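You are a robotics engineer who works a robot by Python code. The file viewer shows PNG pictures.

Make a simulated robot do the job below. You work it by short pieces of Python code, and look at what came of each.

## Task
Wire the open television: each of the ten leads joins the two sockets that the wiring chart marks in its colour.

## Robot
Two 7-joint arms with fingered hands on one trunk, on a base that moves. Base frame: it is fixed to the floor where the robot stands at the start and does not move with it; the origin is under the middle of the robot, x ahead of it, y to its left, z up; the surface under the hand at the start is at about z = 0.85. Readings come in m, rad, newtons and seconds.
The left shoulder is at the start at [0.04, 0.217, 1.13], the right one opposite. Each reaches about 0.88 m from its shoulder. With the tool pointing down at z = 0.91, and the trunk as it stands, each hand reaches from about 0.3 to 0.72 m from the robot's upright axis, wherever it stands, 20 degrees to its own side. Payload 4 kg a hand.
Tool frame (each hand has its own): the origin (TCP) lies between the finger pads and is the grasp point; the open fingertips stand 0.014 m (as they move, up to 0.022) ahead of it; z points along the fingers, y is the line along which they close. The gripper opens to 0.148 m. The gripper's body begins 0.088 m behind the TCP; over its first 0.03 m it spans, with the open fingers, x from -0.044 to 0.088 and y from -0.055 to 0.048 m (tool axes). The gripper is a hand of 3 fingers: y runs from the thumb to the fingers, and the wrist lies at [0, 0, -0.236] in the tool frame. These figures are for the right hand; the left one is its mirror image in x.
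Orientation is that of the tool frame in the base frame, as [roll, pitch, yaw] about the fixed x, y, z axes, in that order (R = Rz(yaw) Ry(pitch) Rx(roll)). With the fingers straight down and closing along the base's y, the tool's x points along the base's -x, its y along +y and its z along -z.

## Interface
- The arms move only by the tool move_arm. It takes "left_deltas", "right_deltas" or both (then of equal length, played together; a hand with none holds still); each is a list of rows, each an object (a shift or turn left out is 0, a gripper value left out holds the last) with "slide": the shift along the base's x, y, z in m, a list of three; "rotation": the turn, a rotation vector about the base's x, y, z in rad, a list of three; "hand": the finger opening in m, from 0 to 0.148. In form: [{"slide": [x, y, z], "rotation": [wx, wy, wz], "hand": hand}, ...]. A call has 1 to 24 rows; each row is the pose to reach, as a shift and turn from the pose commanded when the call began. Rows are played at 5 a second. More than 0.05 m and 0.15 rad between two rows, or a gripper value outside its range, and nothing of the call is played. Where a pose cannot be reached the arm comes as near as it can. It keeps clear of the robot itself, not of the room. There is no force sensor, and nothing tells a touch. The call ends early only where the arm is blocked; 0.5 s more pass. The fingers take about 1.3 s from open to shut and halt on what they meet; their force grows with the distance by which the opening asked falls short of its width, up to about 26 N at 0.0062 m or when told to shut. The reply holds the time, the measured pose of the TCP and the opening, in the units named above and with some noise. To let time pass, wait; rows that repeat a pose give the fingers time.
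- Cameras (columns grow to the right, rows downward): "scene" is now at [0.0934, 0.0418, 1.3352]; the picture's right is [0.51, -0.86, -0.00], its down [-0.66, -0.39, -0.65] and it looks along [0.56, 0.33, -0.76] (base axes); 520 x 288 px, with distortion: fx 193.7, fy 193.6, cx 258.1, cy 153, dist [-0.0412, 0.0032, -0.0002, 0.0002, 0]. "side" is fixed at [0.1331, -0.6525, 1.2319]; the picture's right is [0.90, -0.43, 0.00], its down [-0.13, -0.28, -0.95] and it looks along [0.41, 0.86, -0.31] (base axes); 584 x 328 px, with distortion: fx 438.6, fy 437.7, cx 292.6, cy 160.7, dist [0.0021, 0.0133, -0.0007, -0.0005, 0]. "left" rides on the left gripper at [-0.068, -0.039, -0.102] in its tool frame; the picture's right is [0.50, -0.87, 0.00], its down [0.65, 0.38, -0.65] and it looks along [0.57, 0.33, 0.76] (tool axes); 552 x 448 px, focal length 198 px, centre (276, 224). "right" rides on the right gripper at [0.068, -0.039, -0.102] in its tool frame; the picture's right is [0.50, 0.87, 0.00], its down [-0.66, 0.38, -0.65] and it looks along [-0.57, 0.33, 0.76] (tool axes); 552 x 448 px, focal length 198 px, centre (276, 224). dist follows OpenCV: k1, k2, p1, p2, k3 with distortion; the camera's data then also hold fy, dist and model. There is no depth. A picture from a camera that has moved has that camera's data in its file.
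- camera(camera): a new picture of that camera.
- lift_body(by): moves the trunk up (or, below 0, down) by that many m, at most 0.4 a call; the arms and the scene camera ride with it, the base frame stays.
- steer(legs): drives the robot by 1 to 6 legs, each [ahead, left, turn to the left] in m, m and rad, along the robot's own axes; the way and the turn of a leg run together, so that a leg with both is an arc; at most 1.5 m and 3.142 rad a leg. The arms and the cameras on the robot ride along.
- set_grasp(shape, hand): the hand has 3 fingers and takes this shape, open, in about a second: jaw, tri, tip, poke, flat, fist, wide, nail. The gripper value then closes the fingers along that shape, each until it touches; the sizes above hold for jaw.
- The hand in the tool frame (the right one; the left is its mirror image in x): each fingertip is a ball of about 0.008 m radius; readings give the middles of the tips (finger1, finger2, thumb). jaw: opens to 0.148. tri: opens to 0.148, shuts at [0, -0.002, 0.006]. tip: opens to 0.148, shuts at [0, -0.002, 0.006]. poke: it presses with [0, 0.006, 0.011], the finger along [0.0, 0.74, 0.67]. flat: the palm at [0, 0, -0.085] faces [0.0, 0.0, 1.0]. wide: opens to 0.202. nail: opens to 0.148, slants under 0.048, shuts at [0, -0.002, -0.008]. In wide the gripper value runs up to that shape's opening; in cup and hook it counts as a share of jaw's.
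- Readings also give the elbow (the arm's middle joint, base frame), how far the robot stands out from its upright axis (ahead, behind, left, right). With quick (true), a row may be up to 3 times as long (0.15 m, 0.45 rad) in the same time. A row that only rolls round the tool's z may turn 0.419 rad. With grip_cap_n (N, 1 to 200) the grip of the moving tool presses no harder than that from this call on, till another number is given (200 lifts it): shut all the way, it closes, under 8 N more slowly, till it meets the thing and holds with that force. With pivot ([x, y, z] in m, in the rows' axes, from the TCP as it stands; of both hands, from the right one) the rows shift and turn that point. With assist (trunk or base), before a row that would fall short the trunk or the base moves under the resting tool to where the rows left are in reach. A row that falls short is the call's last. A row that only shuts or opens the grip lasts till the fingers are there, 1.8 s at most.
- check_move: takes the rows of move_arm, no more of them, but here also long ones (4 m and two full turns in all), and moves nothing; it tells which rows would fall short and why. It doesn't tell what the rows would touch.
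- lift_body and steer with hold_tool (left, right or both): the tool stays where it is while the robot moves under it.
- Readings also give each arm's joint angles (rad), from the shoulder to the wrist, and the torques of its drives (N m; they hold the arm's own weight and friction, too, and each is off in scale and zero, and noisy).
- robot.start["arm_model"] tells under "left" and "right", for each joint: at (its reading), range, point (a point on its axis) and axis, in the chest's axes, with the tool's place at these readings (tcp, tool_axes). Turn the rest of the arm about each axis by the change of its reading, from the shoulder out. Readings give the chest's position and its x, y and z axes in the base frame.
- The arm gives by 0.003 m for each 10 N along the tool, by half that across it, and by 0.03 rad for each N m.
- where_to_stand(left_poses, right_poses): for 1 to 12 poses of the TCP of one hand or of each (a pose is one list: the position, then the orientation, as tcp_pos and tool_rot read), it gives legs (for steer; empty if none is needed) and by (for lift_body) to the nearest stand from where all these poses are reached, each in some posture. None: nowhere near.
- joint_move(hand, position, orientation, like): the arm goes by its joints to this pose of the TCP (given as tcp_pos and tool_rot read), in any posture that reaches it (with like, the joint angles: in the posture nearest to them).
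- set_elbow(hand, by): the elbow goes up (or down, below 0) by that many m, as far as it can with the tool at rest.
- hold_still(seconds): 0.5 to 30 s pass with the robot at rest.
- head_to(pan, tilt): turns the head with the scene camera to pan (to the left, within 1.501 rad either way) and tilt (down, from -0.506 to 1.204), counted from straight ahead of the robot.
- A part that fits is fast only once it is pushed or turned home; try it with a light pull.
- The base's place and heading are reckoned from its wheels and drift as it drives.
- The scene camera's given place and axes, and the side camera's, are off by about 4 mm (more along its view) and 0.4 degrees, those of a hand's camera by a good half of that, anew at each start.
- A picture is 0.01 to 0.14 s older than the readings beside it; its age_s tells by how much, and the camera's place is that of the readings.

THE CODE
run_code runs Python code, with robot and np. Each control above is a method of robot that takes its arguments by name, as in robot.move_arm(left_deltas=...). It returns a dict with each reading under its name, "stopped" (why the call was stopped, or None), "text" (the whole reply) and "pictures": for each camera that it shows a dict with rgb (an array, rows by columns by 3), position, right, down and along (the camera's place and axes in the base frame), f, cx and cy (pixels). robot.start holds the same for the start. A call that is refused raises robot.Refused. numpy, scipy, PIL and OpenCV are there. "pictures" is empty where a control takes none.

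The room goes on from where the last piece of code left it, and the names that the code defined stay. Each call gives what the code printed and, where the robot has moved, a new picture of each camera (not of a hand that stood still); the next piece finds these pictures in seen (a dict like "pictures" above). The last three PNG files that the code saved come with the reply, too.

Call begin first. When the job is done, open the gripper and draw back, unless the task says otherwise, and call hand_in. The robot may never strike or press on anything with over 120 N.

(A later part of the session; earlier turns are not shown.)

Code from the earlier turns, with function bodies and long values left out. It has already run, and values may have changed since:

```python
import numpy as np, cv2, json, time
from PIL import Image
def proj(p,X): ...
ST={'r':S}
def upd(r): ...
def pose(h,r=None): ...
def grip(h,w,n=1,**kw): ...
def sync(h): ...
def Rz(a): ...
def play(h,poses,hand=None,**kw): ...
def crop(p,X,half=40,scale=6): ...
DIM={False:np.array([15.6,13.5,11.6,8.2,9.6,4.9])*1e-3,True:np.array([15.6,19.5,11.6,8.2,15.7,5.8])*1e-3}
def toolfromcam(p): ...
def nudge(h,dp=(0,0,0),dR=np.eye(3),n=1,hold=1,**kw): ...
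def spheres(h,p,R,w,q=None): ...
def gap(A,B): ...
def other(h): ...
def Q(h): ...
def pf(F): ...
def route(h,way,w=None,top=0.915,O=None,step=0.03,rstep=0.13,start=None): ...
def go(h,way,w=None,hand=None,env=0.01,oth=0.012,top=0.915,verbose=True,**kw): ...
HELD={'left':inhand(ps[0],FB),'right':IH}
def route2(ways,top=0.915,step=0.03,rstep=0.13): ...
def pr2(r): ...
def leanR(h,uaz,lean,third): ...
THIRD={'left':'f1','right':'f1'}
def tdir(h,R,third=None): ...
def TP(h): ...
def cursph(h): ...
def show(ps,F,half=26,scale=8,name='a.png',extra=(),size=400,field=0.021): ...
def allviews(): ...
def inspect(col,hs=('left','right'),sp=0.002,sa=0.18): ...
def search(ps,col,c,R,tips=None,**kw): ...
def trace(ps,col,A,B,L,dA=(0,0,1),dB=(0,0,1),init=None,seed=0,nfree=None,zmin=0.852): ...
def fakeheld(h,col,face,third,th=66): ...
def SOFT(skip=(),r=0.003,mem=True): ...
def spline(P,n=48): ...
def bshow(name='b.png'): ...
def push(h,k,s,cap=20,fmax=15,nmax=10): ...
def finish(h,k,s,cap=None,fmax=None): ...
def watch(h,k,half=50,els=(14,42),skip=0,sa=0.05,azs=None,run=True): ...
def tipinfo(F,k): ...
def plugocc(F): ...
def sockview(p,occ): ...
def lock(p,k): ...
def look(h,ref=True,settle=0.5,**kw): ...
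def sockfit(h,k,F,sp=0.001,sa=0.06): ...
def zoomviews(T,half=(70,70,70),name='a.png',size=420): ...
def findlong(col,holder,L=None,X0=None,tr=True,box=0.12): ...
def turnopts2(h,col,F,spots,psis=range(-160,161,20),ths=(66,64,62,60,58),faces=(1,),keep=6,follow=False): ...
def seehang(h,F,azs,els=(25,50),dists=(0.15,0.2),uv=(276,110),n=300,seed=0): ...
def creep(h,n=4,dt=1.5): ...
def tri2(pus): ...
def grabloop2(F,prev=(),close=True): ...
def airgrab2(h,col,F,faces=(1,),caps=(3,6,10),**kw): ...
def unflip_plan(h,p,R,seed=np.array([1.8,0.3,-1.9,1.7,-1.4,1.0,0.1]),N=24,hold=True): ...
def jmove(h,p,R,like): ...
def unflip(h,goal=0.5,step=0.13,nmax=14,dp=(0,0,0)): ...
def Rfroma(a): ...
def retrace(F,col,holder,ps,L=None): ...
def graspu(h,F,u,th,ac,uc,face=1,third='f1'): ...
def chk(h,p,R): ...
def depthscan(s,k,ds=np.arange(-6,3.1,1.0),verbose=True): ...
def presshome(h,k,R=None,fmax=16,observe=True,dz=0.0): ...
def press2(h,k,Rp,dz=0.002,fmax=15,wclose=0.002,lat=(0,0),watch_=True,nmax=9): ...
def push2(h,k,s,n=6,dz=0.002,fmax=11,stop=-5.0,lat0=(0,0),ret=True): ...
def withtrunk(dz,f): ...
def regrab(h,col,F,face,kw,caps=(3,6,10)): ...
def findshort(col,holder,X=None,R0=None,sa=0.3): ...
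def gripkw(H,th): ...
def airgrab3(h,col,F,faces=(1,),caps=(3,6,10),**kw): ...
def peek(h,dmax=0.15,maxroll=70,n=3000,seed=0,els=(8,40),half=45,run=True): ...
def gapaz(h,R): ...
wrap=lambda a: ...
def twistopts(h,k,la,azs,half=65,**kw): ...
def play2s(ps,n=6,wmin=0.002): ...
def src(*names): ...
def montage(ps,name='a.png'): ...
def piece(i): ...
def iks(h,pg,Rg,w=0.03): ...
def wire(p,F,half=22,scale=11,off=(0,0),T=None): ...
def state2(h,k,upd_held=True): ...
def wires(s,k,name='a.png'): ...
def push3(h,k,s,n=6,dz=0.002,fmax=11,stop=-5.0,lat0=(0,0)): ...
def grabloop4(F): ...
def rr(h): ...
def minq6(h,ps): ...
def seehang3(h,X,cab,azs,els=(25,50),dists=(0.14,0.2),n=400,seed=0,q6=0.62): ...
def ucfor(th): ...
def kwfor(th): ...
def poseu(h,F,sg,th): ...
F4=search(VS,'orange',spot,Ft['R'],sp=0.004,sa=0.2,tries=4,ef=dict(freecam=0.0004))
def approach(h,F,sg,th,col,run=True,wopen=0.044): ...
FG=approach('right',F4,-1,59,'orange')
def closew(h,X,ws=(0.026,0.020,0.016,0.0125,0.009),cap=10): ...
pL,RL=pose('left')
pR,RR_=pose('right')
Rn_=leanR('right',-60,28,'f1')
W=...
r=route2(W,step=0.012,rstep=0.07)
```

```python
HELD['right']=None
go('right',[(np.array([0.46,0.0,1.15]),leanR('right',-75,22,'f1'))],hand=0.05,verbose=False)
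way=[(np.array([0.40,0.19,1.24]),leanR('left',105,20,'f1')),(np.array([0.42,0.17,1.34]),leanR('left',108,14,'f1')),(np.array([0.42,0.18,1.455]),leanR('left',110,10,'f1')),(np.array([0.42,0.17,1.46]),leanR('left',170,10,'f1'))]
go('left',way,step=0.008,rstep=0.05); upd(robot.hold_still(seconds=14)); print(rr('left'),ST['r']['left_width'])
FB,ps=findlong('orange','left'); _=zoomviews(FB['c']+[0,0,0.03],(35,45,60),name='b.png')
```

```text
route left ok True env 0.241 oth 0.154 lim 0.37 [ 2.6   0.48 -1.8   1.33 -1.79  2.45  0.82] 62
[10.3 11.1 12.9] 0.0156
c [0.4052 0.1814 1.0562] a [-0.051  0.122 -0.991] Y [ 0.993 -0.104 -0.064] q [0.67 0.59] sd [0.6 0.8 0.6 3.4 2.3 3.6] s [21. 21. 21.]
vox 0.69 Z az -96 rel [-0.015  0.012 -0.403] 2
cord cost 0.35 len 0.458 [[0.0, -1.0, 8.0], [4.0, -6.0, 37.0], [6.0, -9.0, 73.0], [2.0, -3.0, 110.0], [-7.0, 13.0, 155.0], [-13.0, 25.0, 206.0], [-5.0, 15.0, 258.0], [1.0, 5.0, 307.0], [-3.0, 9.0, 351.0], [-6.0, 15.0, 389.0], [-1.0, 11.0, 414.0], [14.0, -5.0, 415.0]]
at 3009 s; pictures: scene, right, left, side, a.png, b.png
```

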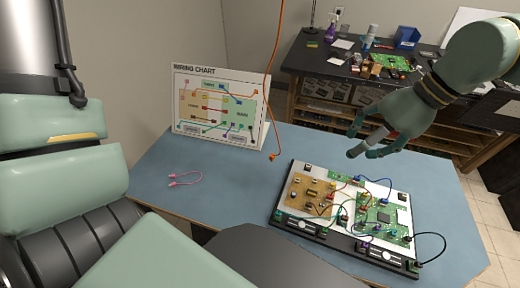

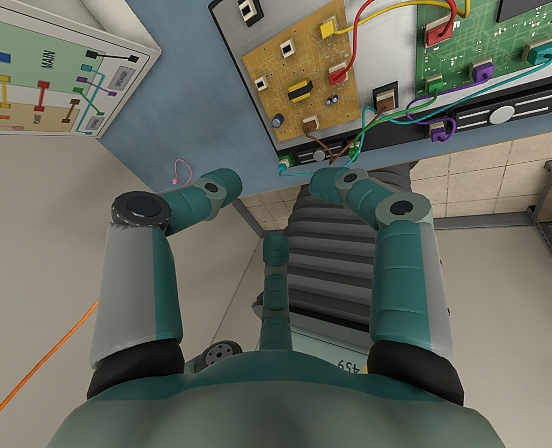

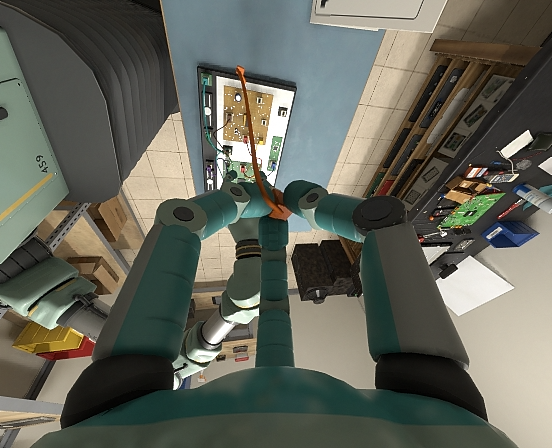

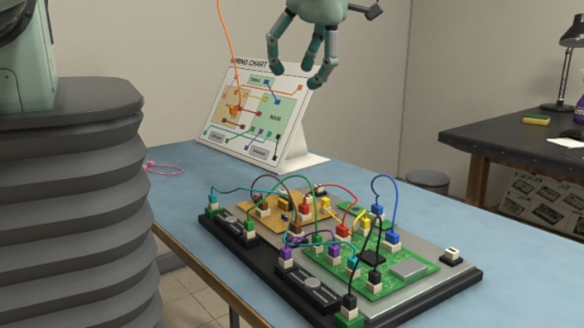

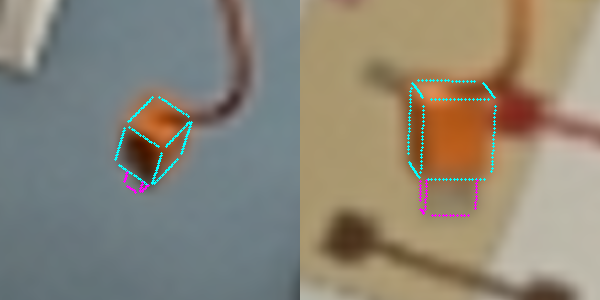

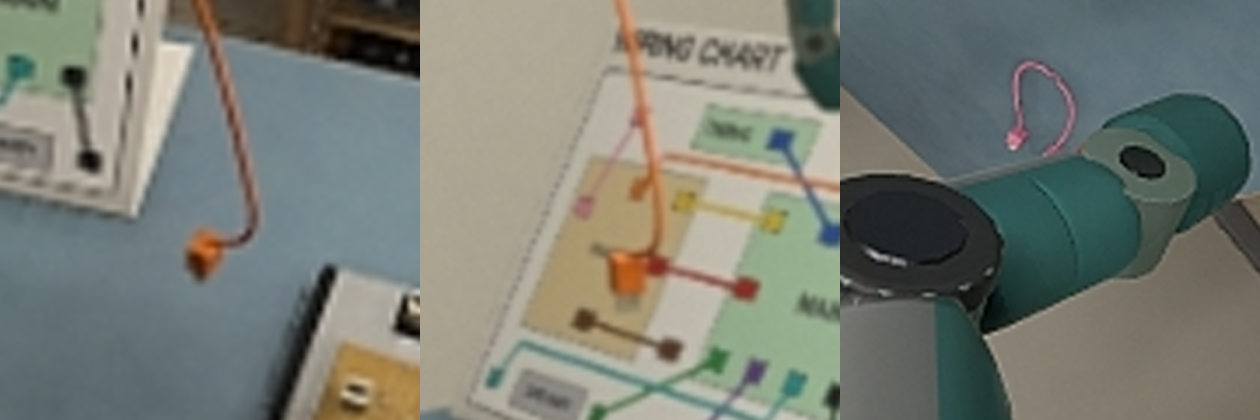

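```python
VS=[]; cab=spline([FB['c']+[0,0,0.41],FB['c']+[-0.005,0.01,0.2],FB['c']+[0.012,-0.016,0.03],FB['c']+[0,0,0.008]])
for azs,els in (((-120,-80),(15,50)),((-35,5),(25,60))):
    try: VS.append(seehang3('right',FB['c'],cab,azs,els))
    except RuntimeError as e: print(azs,e)
F5=search(VS,'orange',FB['c'],FB['R'],sp=0.003,sa=0.2,rollfree=True,tries=4,ef=dict(freecam=0.0004)); pf(F5); print(np.round(F5['R'],2)); show(VS,F5,name='b.png')
Image.fromarray(np.hstack([v_['rgb'] for v_ in VS])).save('a.png'); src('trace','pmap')
```

```text
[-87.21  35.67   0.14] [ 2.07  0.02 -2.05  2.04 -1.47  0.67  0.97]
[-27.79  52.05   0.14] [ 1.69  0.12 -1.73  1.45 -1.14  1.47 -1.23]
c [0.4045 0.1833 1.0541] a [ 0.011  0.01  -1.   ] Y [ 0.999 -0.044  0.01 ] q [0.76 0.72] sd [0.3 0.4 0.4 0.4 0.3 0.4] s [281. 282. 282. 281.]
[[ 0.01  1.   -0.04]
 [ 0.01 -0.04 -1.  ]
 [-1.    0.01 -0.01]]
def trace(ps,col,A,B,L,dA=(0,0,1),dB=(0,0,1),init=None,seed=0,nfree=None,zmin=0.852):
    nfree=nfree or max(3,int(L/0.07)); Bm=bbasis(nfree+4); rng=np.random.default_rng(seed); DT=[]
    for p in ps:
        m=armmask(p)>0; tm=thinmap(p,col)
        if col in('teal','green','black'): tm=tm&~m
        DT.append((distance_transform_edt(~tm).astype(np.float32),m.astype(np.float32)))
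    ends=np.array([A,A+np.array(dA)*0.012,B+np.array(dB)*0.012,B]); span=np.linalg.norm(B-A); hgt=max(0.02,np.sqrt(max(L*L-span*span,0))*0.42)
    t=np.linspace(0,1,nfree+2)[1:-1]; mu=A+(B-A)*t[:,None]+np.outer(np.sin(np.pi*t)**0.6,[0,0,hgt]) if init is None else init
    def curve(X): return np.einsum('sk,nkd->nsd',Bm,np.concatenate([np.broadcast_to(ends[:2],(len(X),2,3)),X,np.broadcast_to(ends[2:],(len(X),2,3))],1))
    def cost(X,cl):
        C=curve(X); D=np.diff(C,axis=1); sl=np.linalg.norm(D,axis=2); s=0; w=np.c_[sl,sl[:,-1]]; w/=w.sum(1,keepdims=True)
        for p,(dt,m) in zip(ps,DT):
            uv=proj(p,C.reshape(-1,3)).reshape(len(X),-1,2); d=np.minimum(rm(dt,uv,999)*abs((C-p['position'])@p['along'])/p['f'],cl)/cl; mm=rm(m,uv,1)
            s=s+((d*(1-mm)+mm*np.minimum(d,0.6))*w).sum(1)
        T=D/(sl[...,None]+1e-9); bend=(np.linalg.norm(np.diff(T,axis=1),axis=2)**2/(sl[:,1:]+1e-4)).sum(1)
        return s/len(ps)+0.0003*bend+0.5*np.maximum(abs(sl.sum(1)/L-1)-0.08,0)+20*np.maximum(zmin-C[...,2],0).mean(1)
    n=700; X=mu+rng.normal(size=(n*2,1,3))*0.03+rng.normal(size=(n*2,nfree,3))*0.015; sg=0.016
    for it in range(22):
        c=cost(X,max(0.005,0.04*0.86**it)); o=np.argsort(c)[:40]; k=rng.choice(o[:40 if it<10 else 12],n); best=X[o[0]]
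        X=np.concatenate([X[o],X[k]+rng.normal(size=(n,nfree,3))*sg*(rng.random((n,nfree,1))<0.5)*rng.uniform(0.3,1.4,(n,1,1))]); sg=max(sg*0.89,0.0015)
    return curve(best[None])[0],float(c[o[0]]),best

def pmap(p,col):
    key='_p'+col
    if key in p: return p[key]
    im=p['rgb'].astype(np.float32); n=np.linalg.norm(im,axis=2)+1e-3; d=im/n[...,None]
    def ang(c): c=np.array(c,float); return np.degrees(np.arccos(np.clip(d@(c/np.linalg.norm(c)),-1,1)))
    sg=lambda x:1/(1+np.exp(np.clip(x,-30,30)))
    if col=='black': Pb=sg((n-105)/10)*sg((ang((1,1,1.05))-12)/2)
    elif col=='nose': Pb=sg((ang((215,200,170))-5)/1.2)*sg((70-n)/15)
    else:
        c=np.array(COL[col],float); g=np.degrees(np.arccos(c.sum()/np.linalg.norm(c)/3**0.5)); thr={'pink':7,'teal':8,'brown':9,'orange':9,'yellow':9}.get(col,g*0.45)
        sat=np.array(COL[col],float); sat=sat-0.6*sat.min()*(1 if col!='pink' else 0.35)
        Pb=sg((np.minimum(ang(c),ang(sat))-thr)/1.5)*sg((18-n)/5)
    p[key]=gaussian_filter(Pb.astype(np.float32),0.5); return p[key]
at 3017 s; pictures: scene, right, side, b.png, a.png
```

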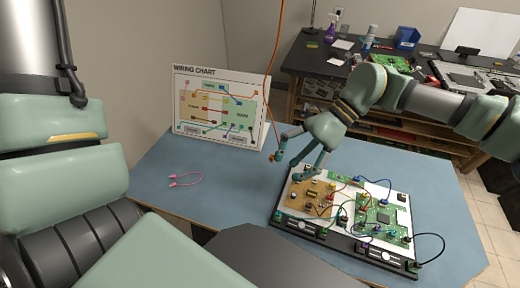

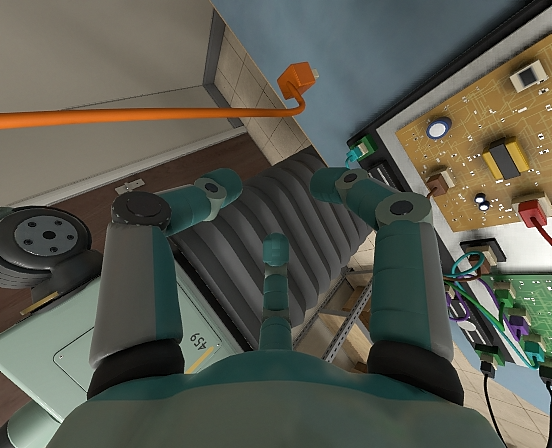

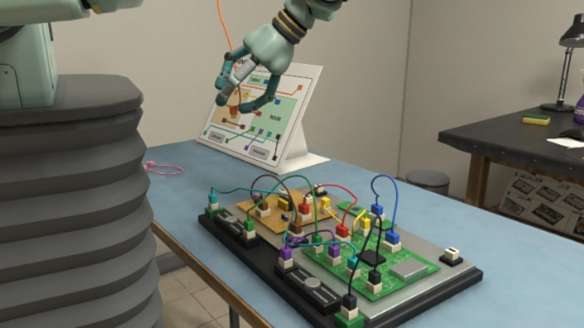

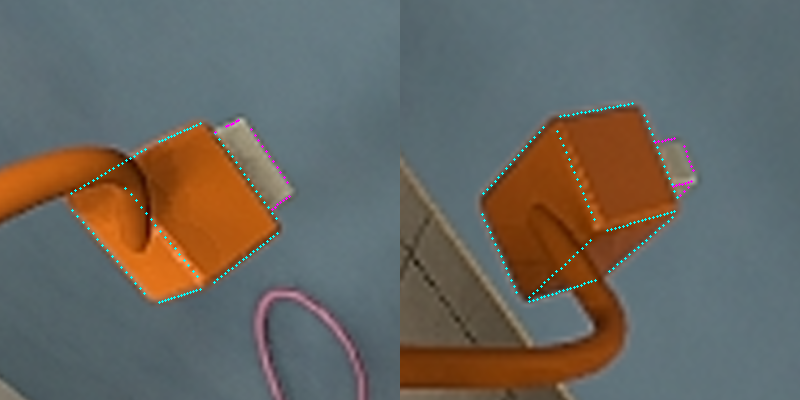

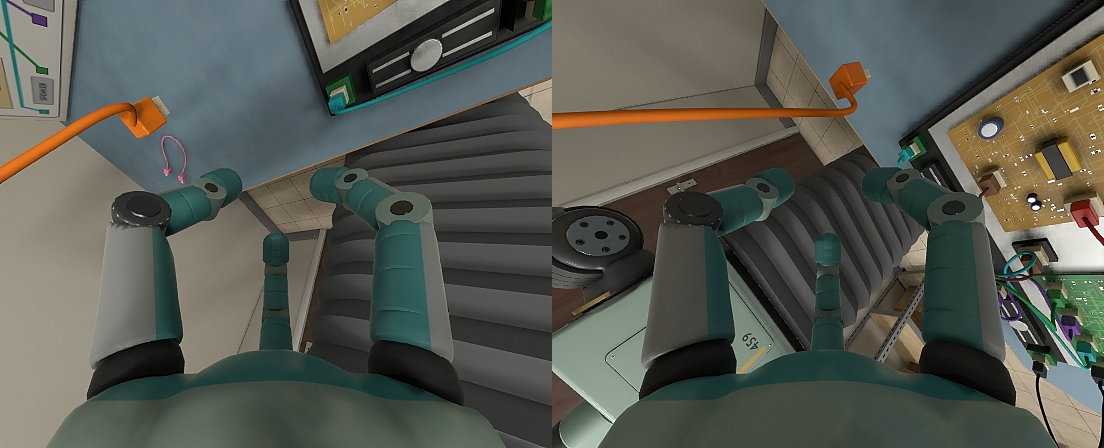

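```python
def cordpts(VS,pairs): return np.array([tri2(list(zip(VS,pp))) for pp in pairs])
print(np.round((cordpts(VS,[((128,108),(299,110))])-F5['c'])*1000,1))
p,R=pose('right'); go('right',[(p+[0.025,-0.04,0.01],R)],verbose=False)
pL,RL=pose('left'); Rr=Rz(-70); spot=np.array([0.42,0.17,1.05]); go('left',[(spot+Rr@(pL-F5['c']),Rr@RL)],step=0.005,rstep=0.04); upd(robot.hold_still(seconds=10))
VS=[]; cab=spline([spot+[0,0,0.41],spot+[0.008,0.005,0.2],spot+[-0.012,-0.012,0.03],spot+[0,0,0.008]])
for azs,els in (((-110,-75),(15,50)),((-35,5),(25,60))):
    try: VS.append(seehang3('right',spot,cab,azs,els))
    except RuntimeError as e: print(azs,e)
F6=search(VS,'orange',spot,F5['R'],sp=0.004,sa=0.1,rollfree=True,tries=4,ef=dict(freecam=0.0004)); pf(F6); print(np.round(F6['R'],2)); show(VS,F6,name='b.png')
Image.fromarray(np.hstack([v_['rgb'] for v_ in VS])).save('a.png')
```

```text
[[  6.8 -18.2  16.8]]
route left ok True env 0.454 oth 0.184 lim 0.43 [ 2.54  0.49 -1.78  1.28 -1.64  2.43 -0.35] 31
[-79.17  48.06   0.14] [ 1.86  0.25 -1.97  2.14 -2.    0.74  0.34]
[-15.29  43.62   0.14] [ 1.84  0.04 -1.97  1.42 -1.28  1.3  -1.34]
c [0.4057 0.1578 1.0461] a [-0.321  0.575 -0.752] Y [-0.885  0.101  0.455] q [0.03 0.28] sd [0.7 0.4 0.6 1.3 1.3 1.4] s [-117. -102. -106. -120.]
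[[-0.32 -0.88  0.34]
 [ 0.58  0.1   0.81]
 [-0.75  0.45  0.48]]
at 3042 s; pictures: scene, right, left, side, b.png, a.png
```

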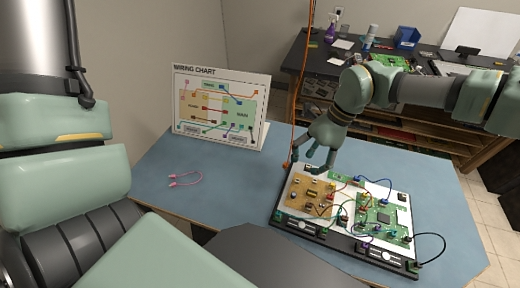

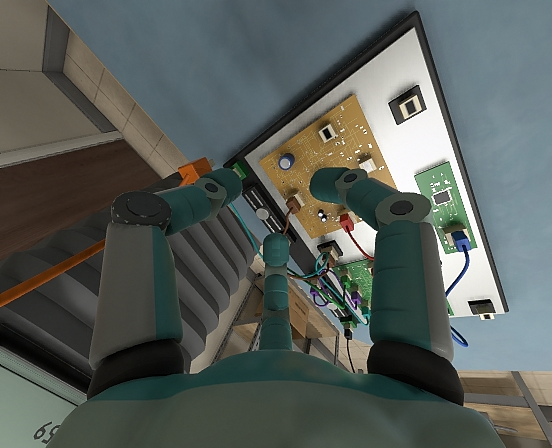

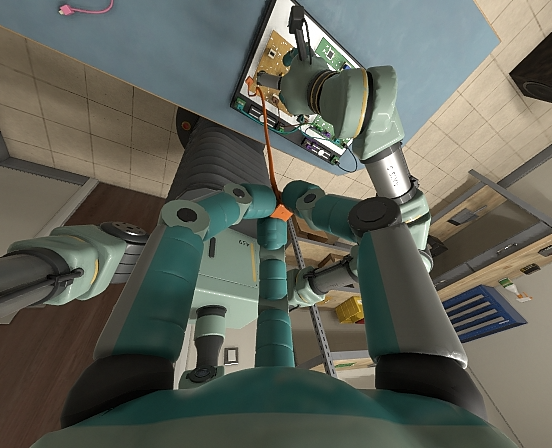

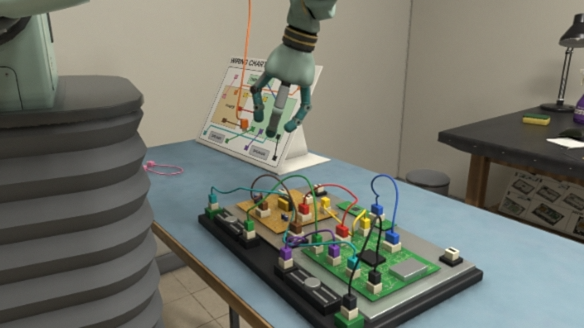

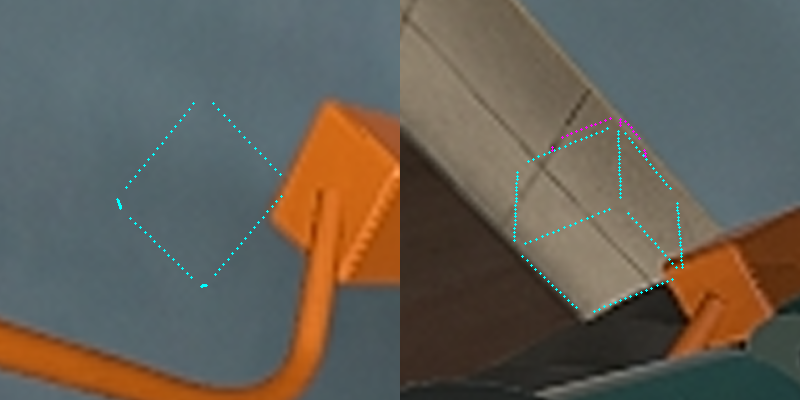

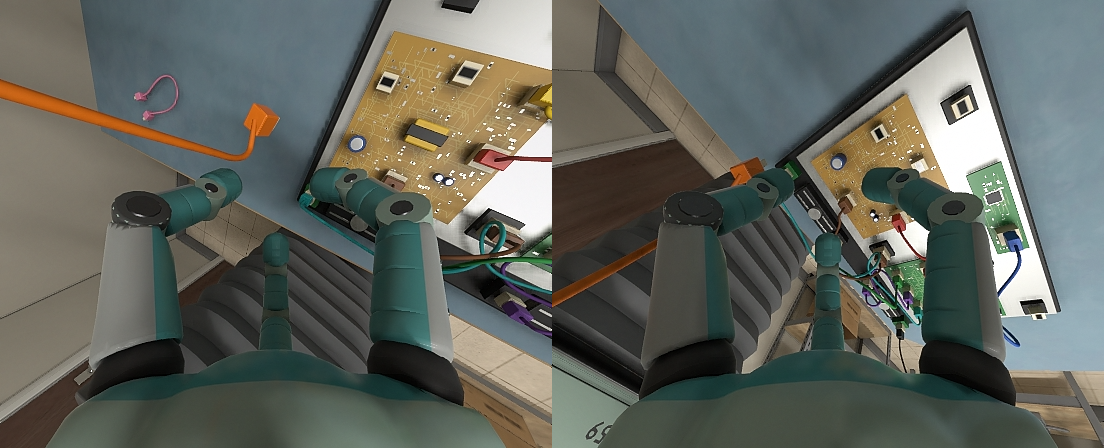

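```python
X=tri2([(VS[0],(262,120)),(VS[1],(196,170))]); print(X)
ps=allviews()
F6=search([VS[0],VS[1],ps[2],ps[3]],'orange',X,F5['R'],sp=0.003,sa=0.1,rollfree=True,tries=4,ef=dict(freecam=0.0004)); pf(F6); print(np.round(F6['R'],2)); show([VS[0],VS[1],ps[2],ps[3]],F6,name='b.png',size=340)
print(rr('left'),ST['r']['left_width'])
_=zoomviews(F6['c']+[0,0,0.05],(45,55,80),name='a.png')
```

```text
[0.4139 0.1437 1.0366]
c [0.413  0.1439 1.0359] a [ 0.001  0.004 -1.   ] Y [ 0.993 -0.122  0.001] q [0.6  0.68 0.47 0.57] sd [0.3 0.3 0.3 0.4 0.5 0.6] s [241. 240. 240. 240.]
[[ 0.    0.99 -0.12]
 [ 0.   -0.12 -0.99]
 [-1.    0.   -0.  ]]
[ 8.4 11.1 13.2] 0.0115
at 3043 s; pictures: scene, side, b.png, a.png
```

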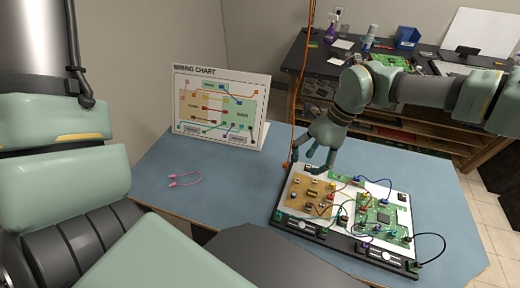

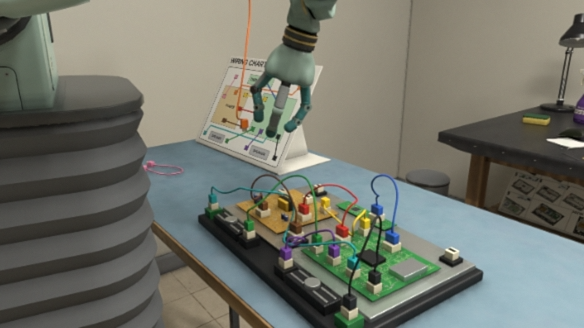

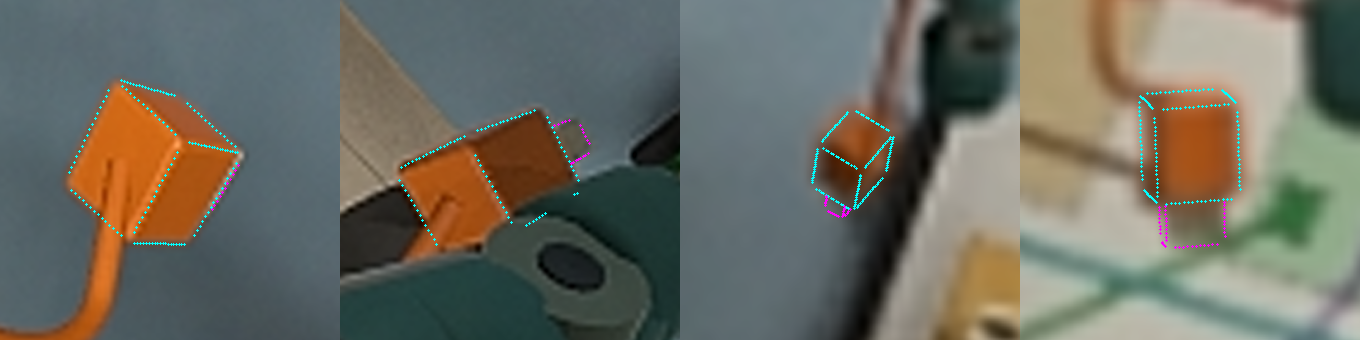

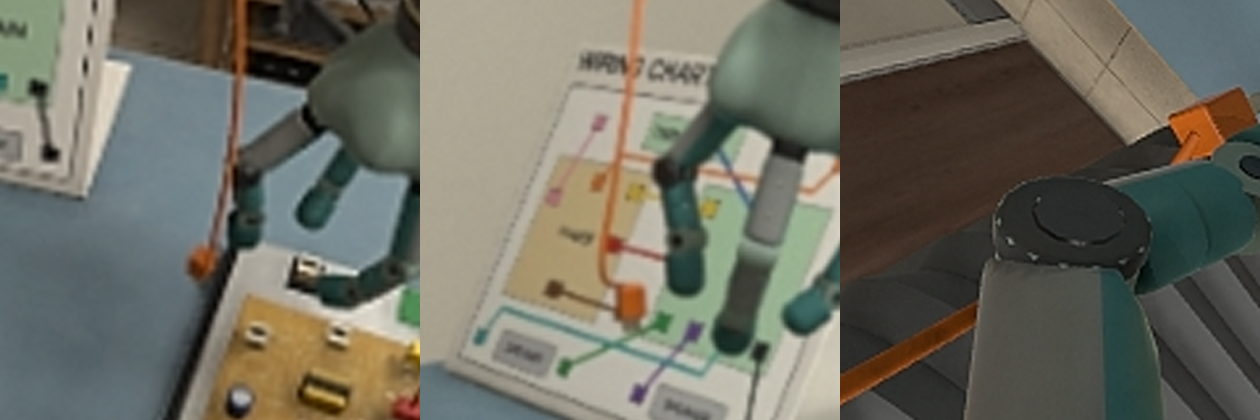

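```python
v=look('left',ref=False); pt,Rt=toolfromcam(v); c,R=pt+Rt@HELD['left'][0],Rt@HELD['left'][1]
Image.fromarray(np.hstack([crop(v,c,26,10),wire(v,dict(c=c,R=R,dim=DIM[False]),half=26,scale=10)])).save('a.png'); creep('left',3); print(TP('left')*1000)
```

```text
w 0.0115 r [ 8.4 11.1 13.2]
   w 0.0115 r [ 8.4 11.1 13.2]
   w 0.0115 r [ 8.4 11.1 13.2]
[[ -7.5   3.7   3.7]
 [  8.2   7.5   5.8]
 [  0.2 -13.2   5.9]]
at 3048 s; pictures: scene, side, a.png
```

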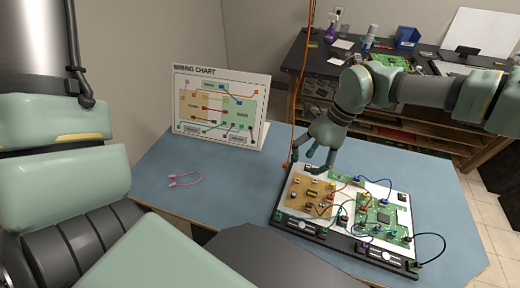

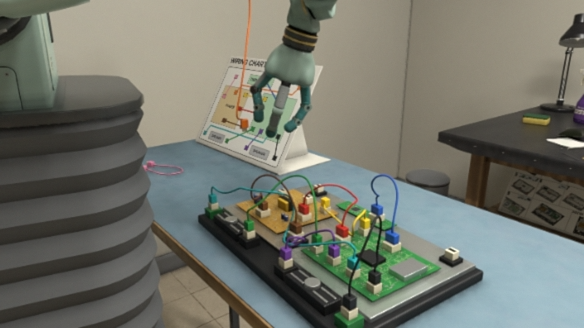

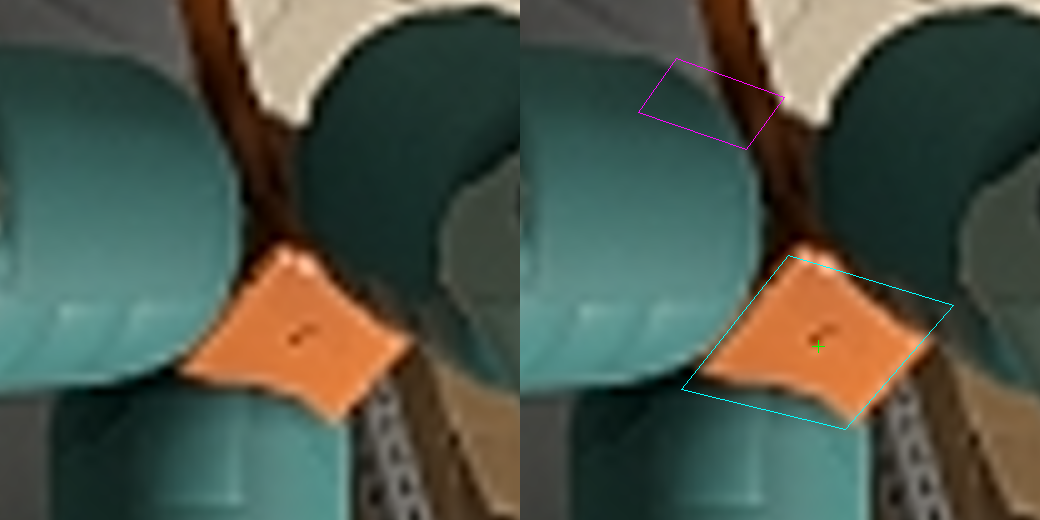

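```python
print(np.round((tri2([(VS[0],(243,157)),(ps[3],(239,118))])-F6['c'])*1000,1))
p,R=pose('right'); go('right',[(p+[0.03,-0.03,0.01],R)],verbose=False)
pL,RL=pose('left'); go('left',[(pL+[0,-0.01,0.01],Rz(-45)@RL)],step=0.005,rstep=0.04); upd(robot.hold_still(seconds=10)); print(rr('left'),ST['r']['left_width'])
FB,ps=findlong('orange','left',X0=F6['c']); _=zoomviews(FB['c']+[0,0,0.03],(35,45,60),name='b.png')
```

```text
[-15.6  -9.4  16. ]
route left ok True env 0.470 oth 0.177 lim 0.23 [ 2.59  0.36 -1.97  1.09 -1.63  2.63 -1.42] 20
[ 8.9 11.7 14. ] 0.0104
c [0.4069 0.1381 1.0478] a [-0.029  0.02  -0.999] Y [ 0.992 -0.122 -0.031] q [0.91 0.61 0.62] sd [0.4 0.4 0.4 0.4 0.9 0.7] s [141. 141. 141.]
vox 0.87 Z az -97 rel [-0.007 -0.002 -0.417] 3
cord cost 0.37 len 0.497 [[0.0, -0.0, 8.0], [-4.0, 1.0, 43.0], [-4.0, -0.0, 94.0], [9.0, -8.0, 145.0], [24.0, -10.0, 192.0], [32.0, -6.0, 230.0], [35.0, -1.0, 262.0], [43.0, 4.0, 295.0], [60.0, 8.0, 337.0], [64.0, 7.0, 391.0], [48.0, 3.0, 434.0], [16.0, -1.0, 433.0]]
at 3065 s; pictures: scene, right, left, side, a.png, b.png
```

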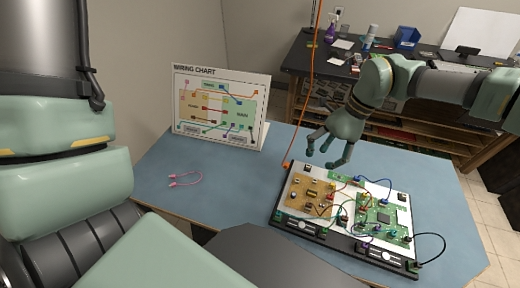

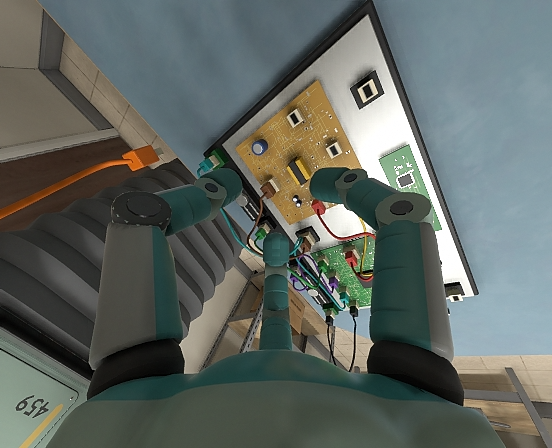

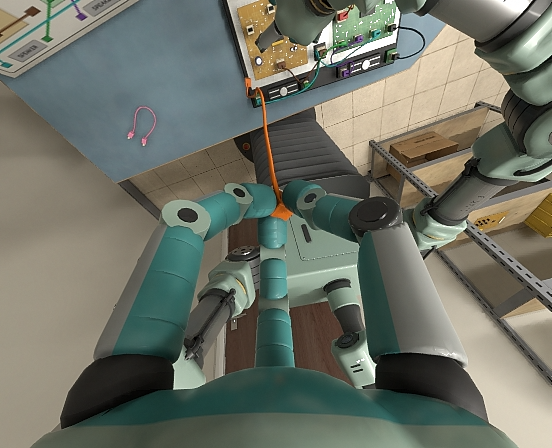

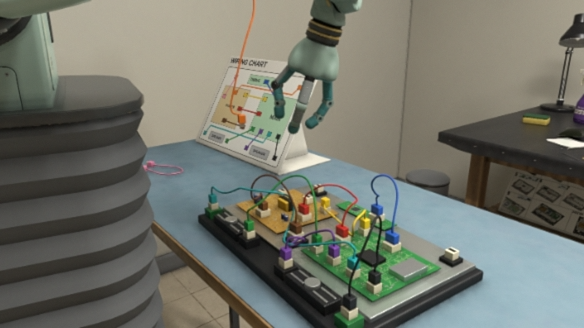

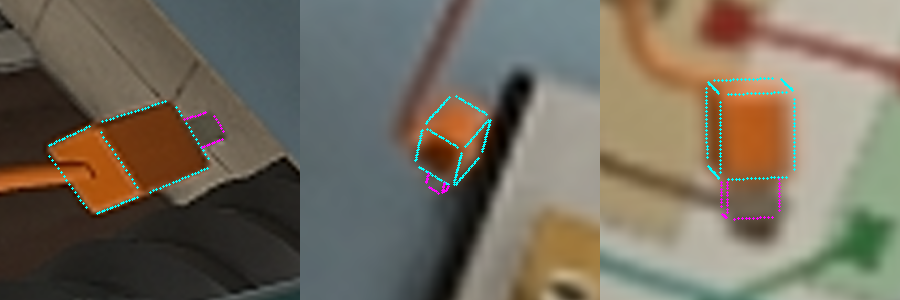

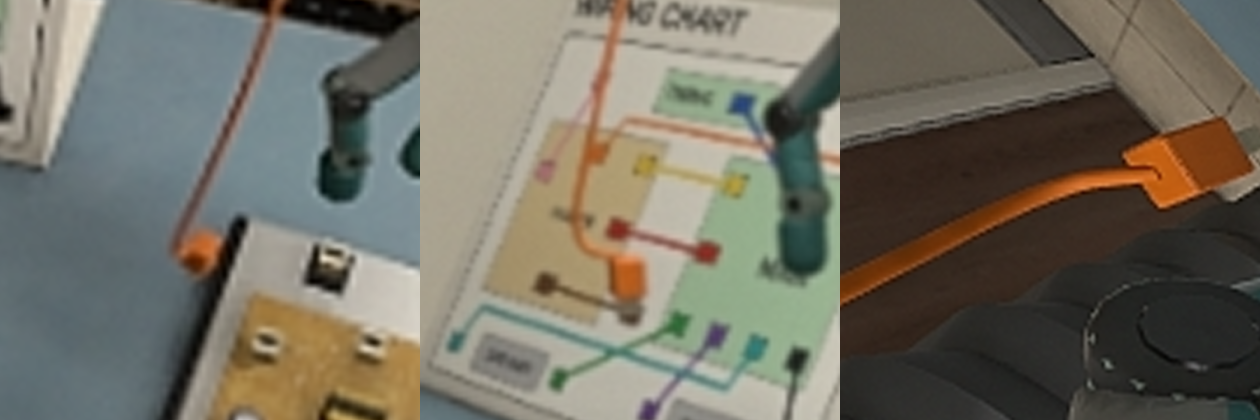

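```python
grip('left',0.005,n=3,grip_cap_n=8); print(rr('left'),ST['r']['left_width'])
v=look('left',ref=False); pt,Rt=toolfromcam(v); c,R=pt+Rt@HELD['left'][0],Rt@HELD['left'][1]
imL=wire(v,dict(c=c,R=R,dim=DIM[False]),half=22,scale=10)
ps=allviews(); F7=search([ps[1],ps[2],ps[3]],'orange',FB['c'],FB['R'],sp=0.002,sa=0.05,tries=2,ef=dict(freecam=0.0004)); pf(F7)
A=c-R[:,0]*0.008; B=F7['c']-F7['R'][:,0]*0.008; t=np.linspace(0,1,8)[1:-1]
init=np.array([A+(B-A)*x for x in (0.15,0.35,0.55,0.72,0.86,0.96)])+np.array([[0,0,0],[0,0,0],[-0.005,0,0],[-0.012,0,0],[-0.02,0.003,0],[-0.02,0.003,0]])
C,cst,_=trace(ps,'orange',A,B,0.435,(0,0,-1),(-0.95,0.15,0.3),init=init,nfree=6); F7['cab']=C; print(cst,np.round((C[::-1][:30:2]-F7['c'])*1000).tolist())
cabp=np.c_[C[:-2],np.full(46,0.0017)]
for th in (58,62,66,70):
    pg,Rg=poseu('right',F7,1,th); print(th,[round(gap(spheres('right',pg,Rg,ww),cabp[:-2]),4) for ww in (0.044,0.03,0.018)],np.round(Rg[:,2],2),iks('right',pg,Rg))
Image.fromarray(np.hstack([imL[:328,:440]]+[cv2.polylines(np.ascontiguousarray(v_['rgb']).copy(),[np.round(proj(v_,C)).astype(np.int32)],False,(255,255,255),1)[:328] for v_ in (ps[1],ps[3])])).save('a.png')
Image.fromarray(imL).save('b.png')
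```

```text
[ 8.9 10.5 14. ] 0.0104
c [0.4069 0.1382 1.0478] a [-0.031  0.021 -0.999] Y [ 0.992 -0.122 -0.034] q [0.92 0.54 0.62] sd [0.4 0.3 0.4 0.3 0.8 0.7] s [141. 141.]
0.2947885784661354 [[0.0, -0.0, 8.0], [-7.0, 1.0, 18.0], [-10.0, 2.0, 39.0], [-9.0, 2.0, 65.0], [-5.0, 0.0, 89.0], [-1.0, -2.0, 109.0], [4.0, -5.0, 126.0], [9.0, -7.0, 141.0], [13.0, -9.0, 152.0], [17.0, -9.0, 164.0], [21.0, -9.0, 176.0], [24.0, -9.0, 190.0], [27.0, -8.0, 206.0], [29.0, -8.0, 224.0], [28.0, -7.0, 244.0]]
58 [np.float64(0.0106), np.float64(0.0106), np.float64(0.0106)] [-0.55  0.08 -0.83] (np.float64(0.23), array([ 1.55, -0.18, -1.6 ,  0.97, -1.71,  2.1 , -1.51]), np.float64(0.131), np.float64(0.13))
62 [np.float64(0.0031), np.float64(0.0031), np.float64(0.0031)] [-0.49  0.08 -0.87] (np.float64(0.25), array([ 1.57, -0.16, -1.59,  1.06, -1.73,  2.03, -1.42]), np.float64(0.133), np.float64(0.129))
66 [np.float64(-0.0026), np.float64(-0.0026), np.float64(-0.0026)] [-0.43  0.07 -0.9 ] (np.float64(0.25), array([ 1.67, -0.15, -1.74,  1.14, -1.54,  1.84, -1.33]), np.float64(0.134), np.float64(0.129))
70 [np.float64(-0.0044), np.float64(-0.0044), np.float64(-0.0044)] [-0.37  0.06 -0.93] (np.float64(0.27), array([ 1.7 , -0.14, -1.74,  1.21, -1.55,  1.78, -1.25]), np.float64(0.136), np.float64(0.129))
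at 3067 s; pictures: scene, side, a.png, b.png
```

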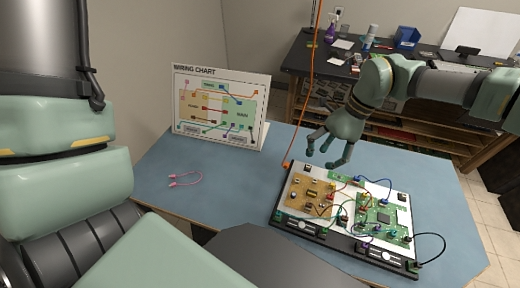

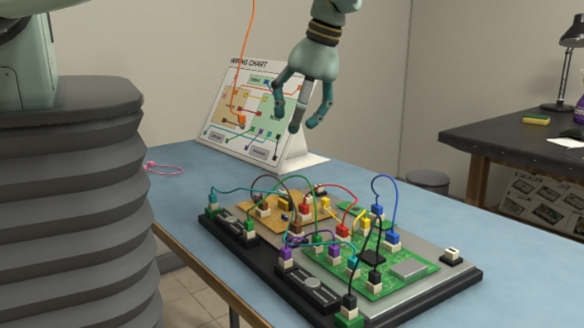

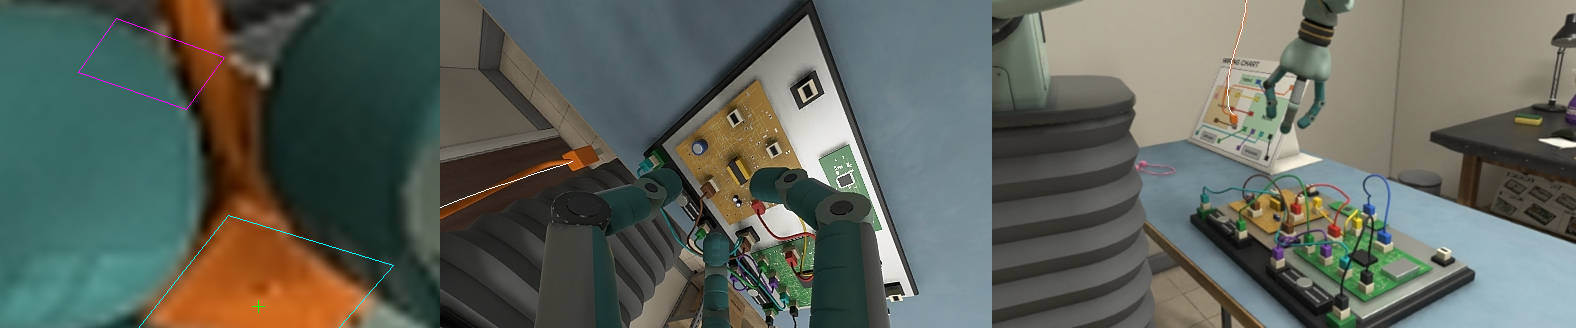

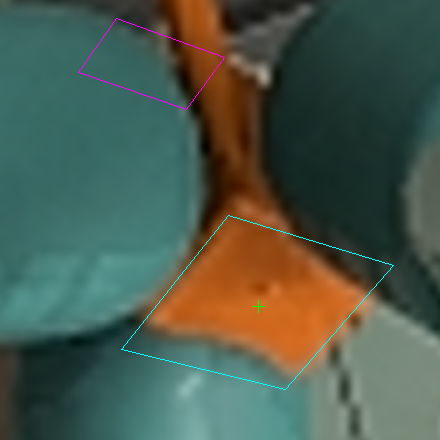

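```python
def kwfor(th): return dict(th=th,ac=-0.0033,uc=float(np.clip(0.0133-0.0207*np.sin(np.radians(th)),-0.0052,0)))
print(kwfor(61))
FG=approach('right',F7,1,61,'orange'); print(np.round(FG['c'],4),np.round(Q('right'),2),rr('left'),ST['r']['left_width'])
```

```text
{'th': 61, 'ac': -0.0033, 'uc': -0.004804627937785494}
approach [ 0.93 -0.14  0.35] [0.0108 0.0111 0.0131 0.0182 0.0291 0.042 ]
  way True env 0.137 oth 0.038 lim 0.07 q6 1.49
   ref 1 q [0.76] lat 0.8 rot 4 1view depth 5.1 moved [-0.9 -0.3 -1.5] err [-8.4  0.4 -3.7] [ 0.2 -2.5 -3.6]
   ref 1 q [0.77] lat 0.0 rot 0 1view depth 2.6 moved [-0.1  0.  -0. ] err [0.8 0.4 0.7] [ 0.1 -0.5 -0.1]
[0.406  0.138  1.0463] [ 1.79 -0.16 -1.98  1.16 -1.16  1.62 -1.33] [ 8.9 10.5 14. ] 0.0104
at 3075 s; pictures: scene, right, side, a.png
```

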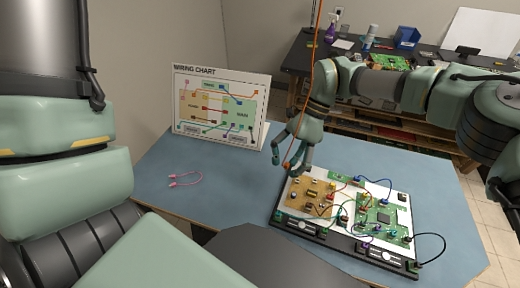

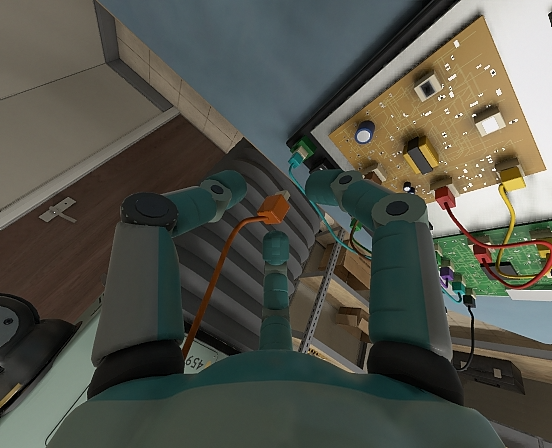

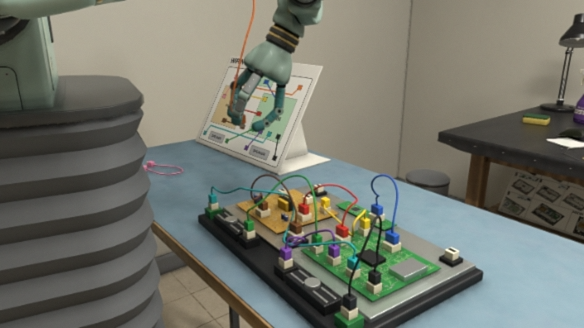

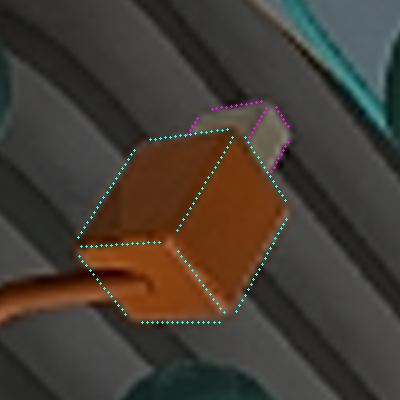

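```python
nudge('right',[0.0008,0.0003,0.0008],n=1,hold=2)
closew('right',FG['c'],ws=(0.026,0.020,0.016,0.0125,0.009,0.005),cap=9); HELD['right']=fakeheld('right','orange',1,'f1',72)[0]; creep('right',2); print(rr('left'),ST['r']['left_width'])
```

```text
0.026 0.0251 [21.  20.5 20.5] [6.1 6.5 6.2]
0.02 0.0175 [17.5 17.4 18.2] [5.7 6.3 5.8]
0.016 0.0155 [16.3 15.3 16.1] [5.5 5.1 6. ]
0.0125 0.0131 [ 9.3 10.9 13.2] [3.5 4.1 5. ]
0.009 0.0132 [ 8.2 11.8 12.2] [2.4 4.9 5.4]
0.005 0.012 [ 8.2 11.8 12.2] [2.4 4.9 5.4]
   w 0.012 r [ 7.2 11.8 12.2]
   w 0.012 r [ 7.2 11.8 12.2]
[ 8.9 10.5 14. ] 0.0104
at 3086 s; pictures: scene, right, side, a.png
```

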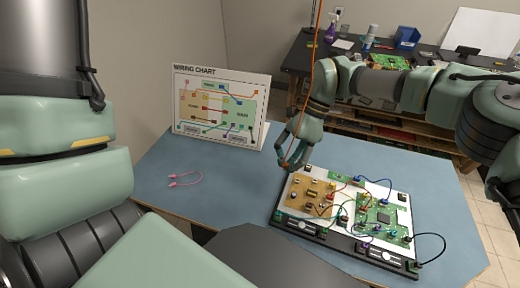

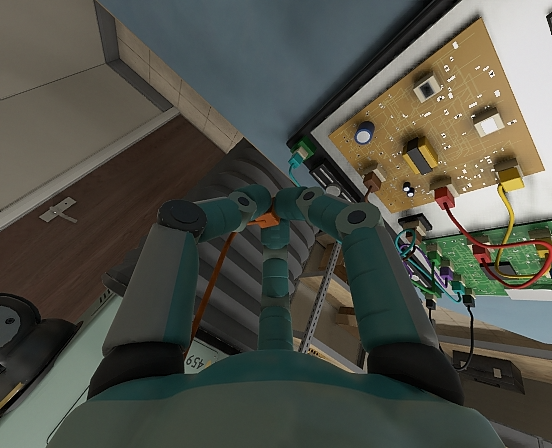

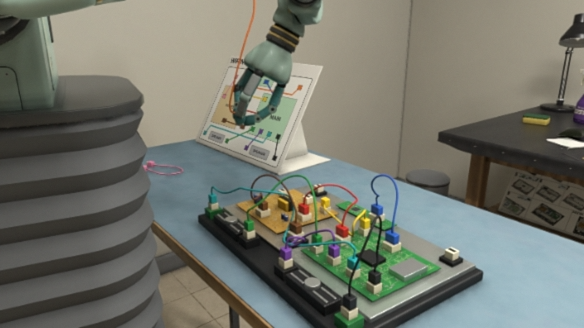

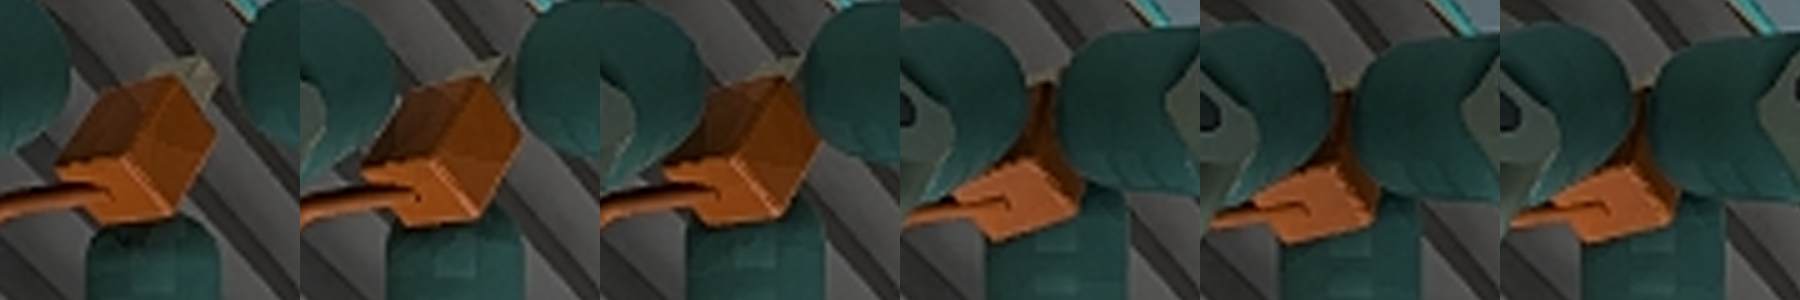

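```python
pL,RL=pose('left'); pR,RR_=pose('right')
W={'left':[(pL+[0,0.02,-0.02],RL),(np.array([0.41,0.24,1.42]),leanR('left',75,14,'f1')),(np.array([0.42,0.31,1.37]),leanR('left',90,22,'f1')),(np.array([0.42,0.30,1.33]),leanR('left',95,25,'f1'))],
   'right':[(pR+[0,0,0.015],RR_),(np.array([0.41,0.14,1.13]),leanR('right',-45,26,'f1')),(np.array([0.41,0.145,1.24]),leanR('right',-75,22,'f1')),(np.array([0.41,0.15,1.33]),leanR('right',-85,20,'f1'))]}
r=route2(W,step=0.012,rstep=0.07); pr2(r); assert r['ok'] and r['oth']>0.012 and r['dist']<0.425; print(minq6('right',r['ps']['right']))
play2s(r['ps'],n=11); print(np.round(Q('left'),2),np.round(Q('right'),2))
peek('left',dmax=0.17,maxroll=45,half=35,els=(5,35))
inspect('orange',hs=('right',),sp=0.0025,sa=0.25); creep('left',1); creep('right',1)
```

```text
route2 True None {'left': np.float64(0.334), 'right': np.float64(0.124)} oth 0.107 dist 0.402 {'left': [2.37, 1.04, -1.79, 1.6, -1.55, 2.15, -0.46], 'right': [2.43, -0.02, -1.89, 1.3, -0.93, 1.48, 0.1]}
1.2485069554683084
11 0.0104 0.0124 {'left': [8.9, 10.5, 14.0], 'right': [7.7, 10.8, 12.2]}
22 0.0104 0.0123 {'left': [8.9, 10.5, 14.0], 'right': [7.7, 10.8, 12.2]}
33 0.0108 0.0123 {'left': [7.0, 10.5, 14.0], 'right': [7.7, 10.8, 12.2]}
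[ 2.36  1.04 -1.77  1.61 -1.56  2.14 -0.45] [ 2.43 -0.02 -1.89  1.31 -0.93  1.48  0.11]
peek [121.    16.02   0.13] [0.314 0.157 1.292] [ 2.31  1.12 -1.5   2.35 -1.34  1.46  0.67]
right q [0.27 0.62] [95, 65] [74. 71. 73.] tips [[2.0, 12.8, 0.5], [1.2, -0.6, 8.5], [-1.2, 0.4, -11.8]] theta 71 moved [-0.7  1.  -3.4] [-6.7 -6.  -0.7]
   w 0.0108 r [ 7.  10.5 14. ]
   w 0.0123 r [ 7.7 10.8 12.2]
at 3102 s; pictures: scene, right, left, side, a.png
```

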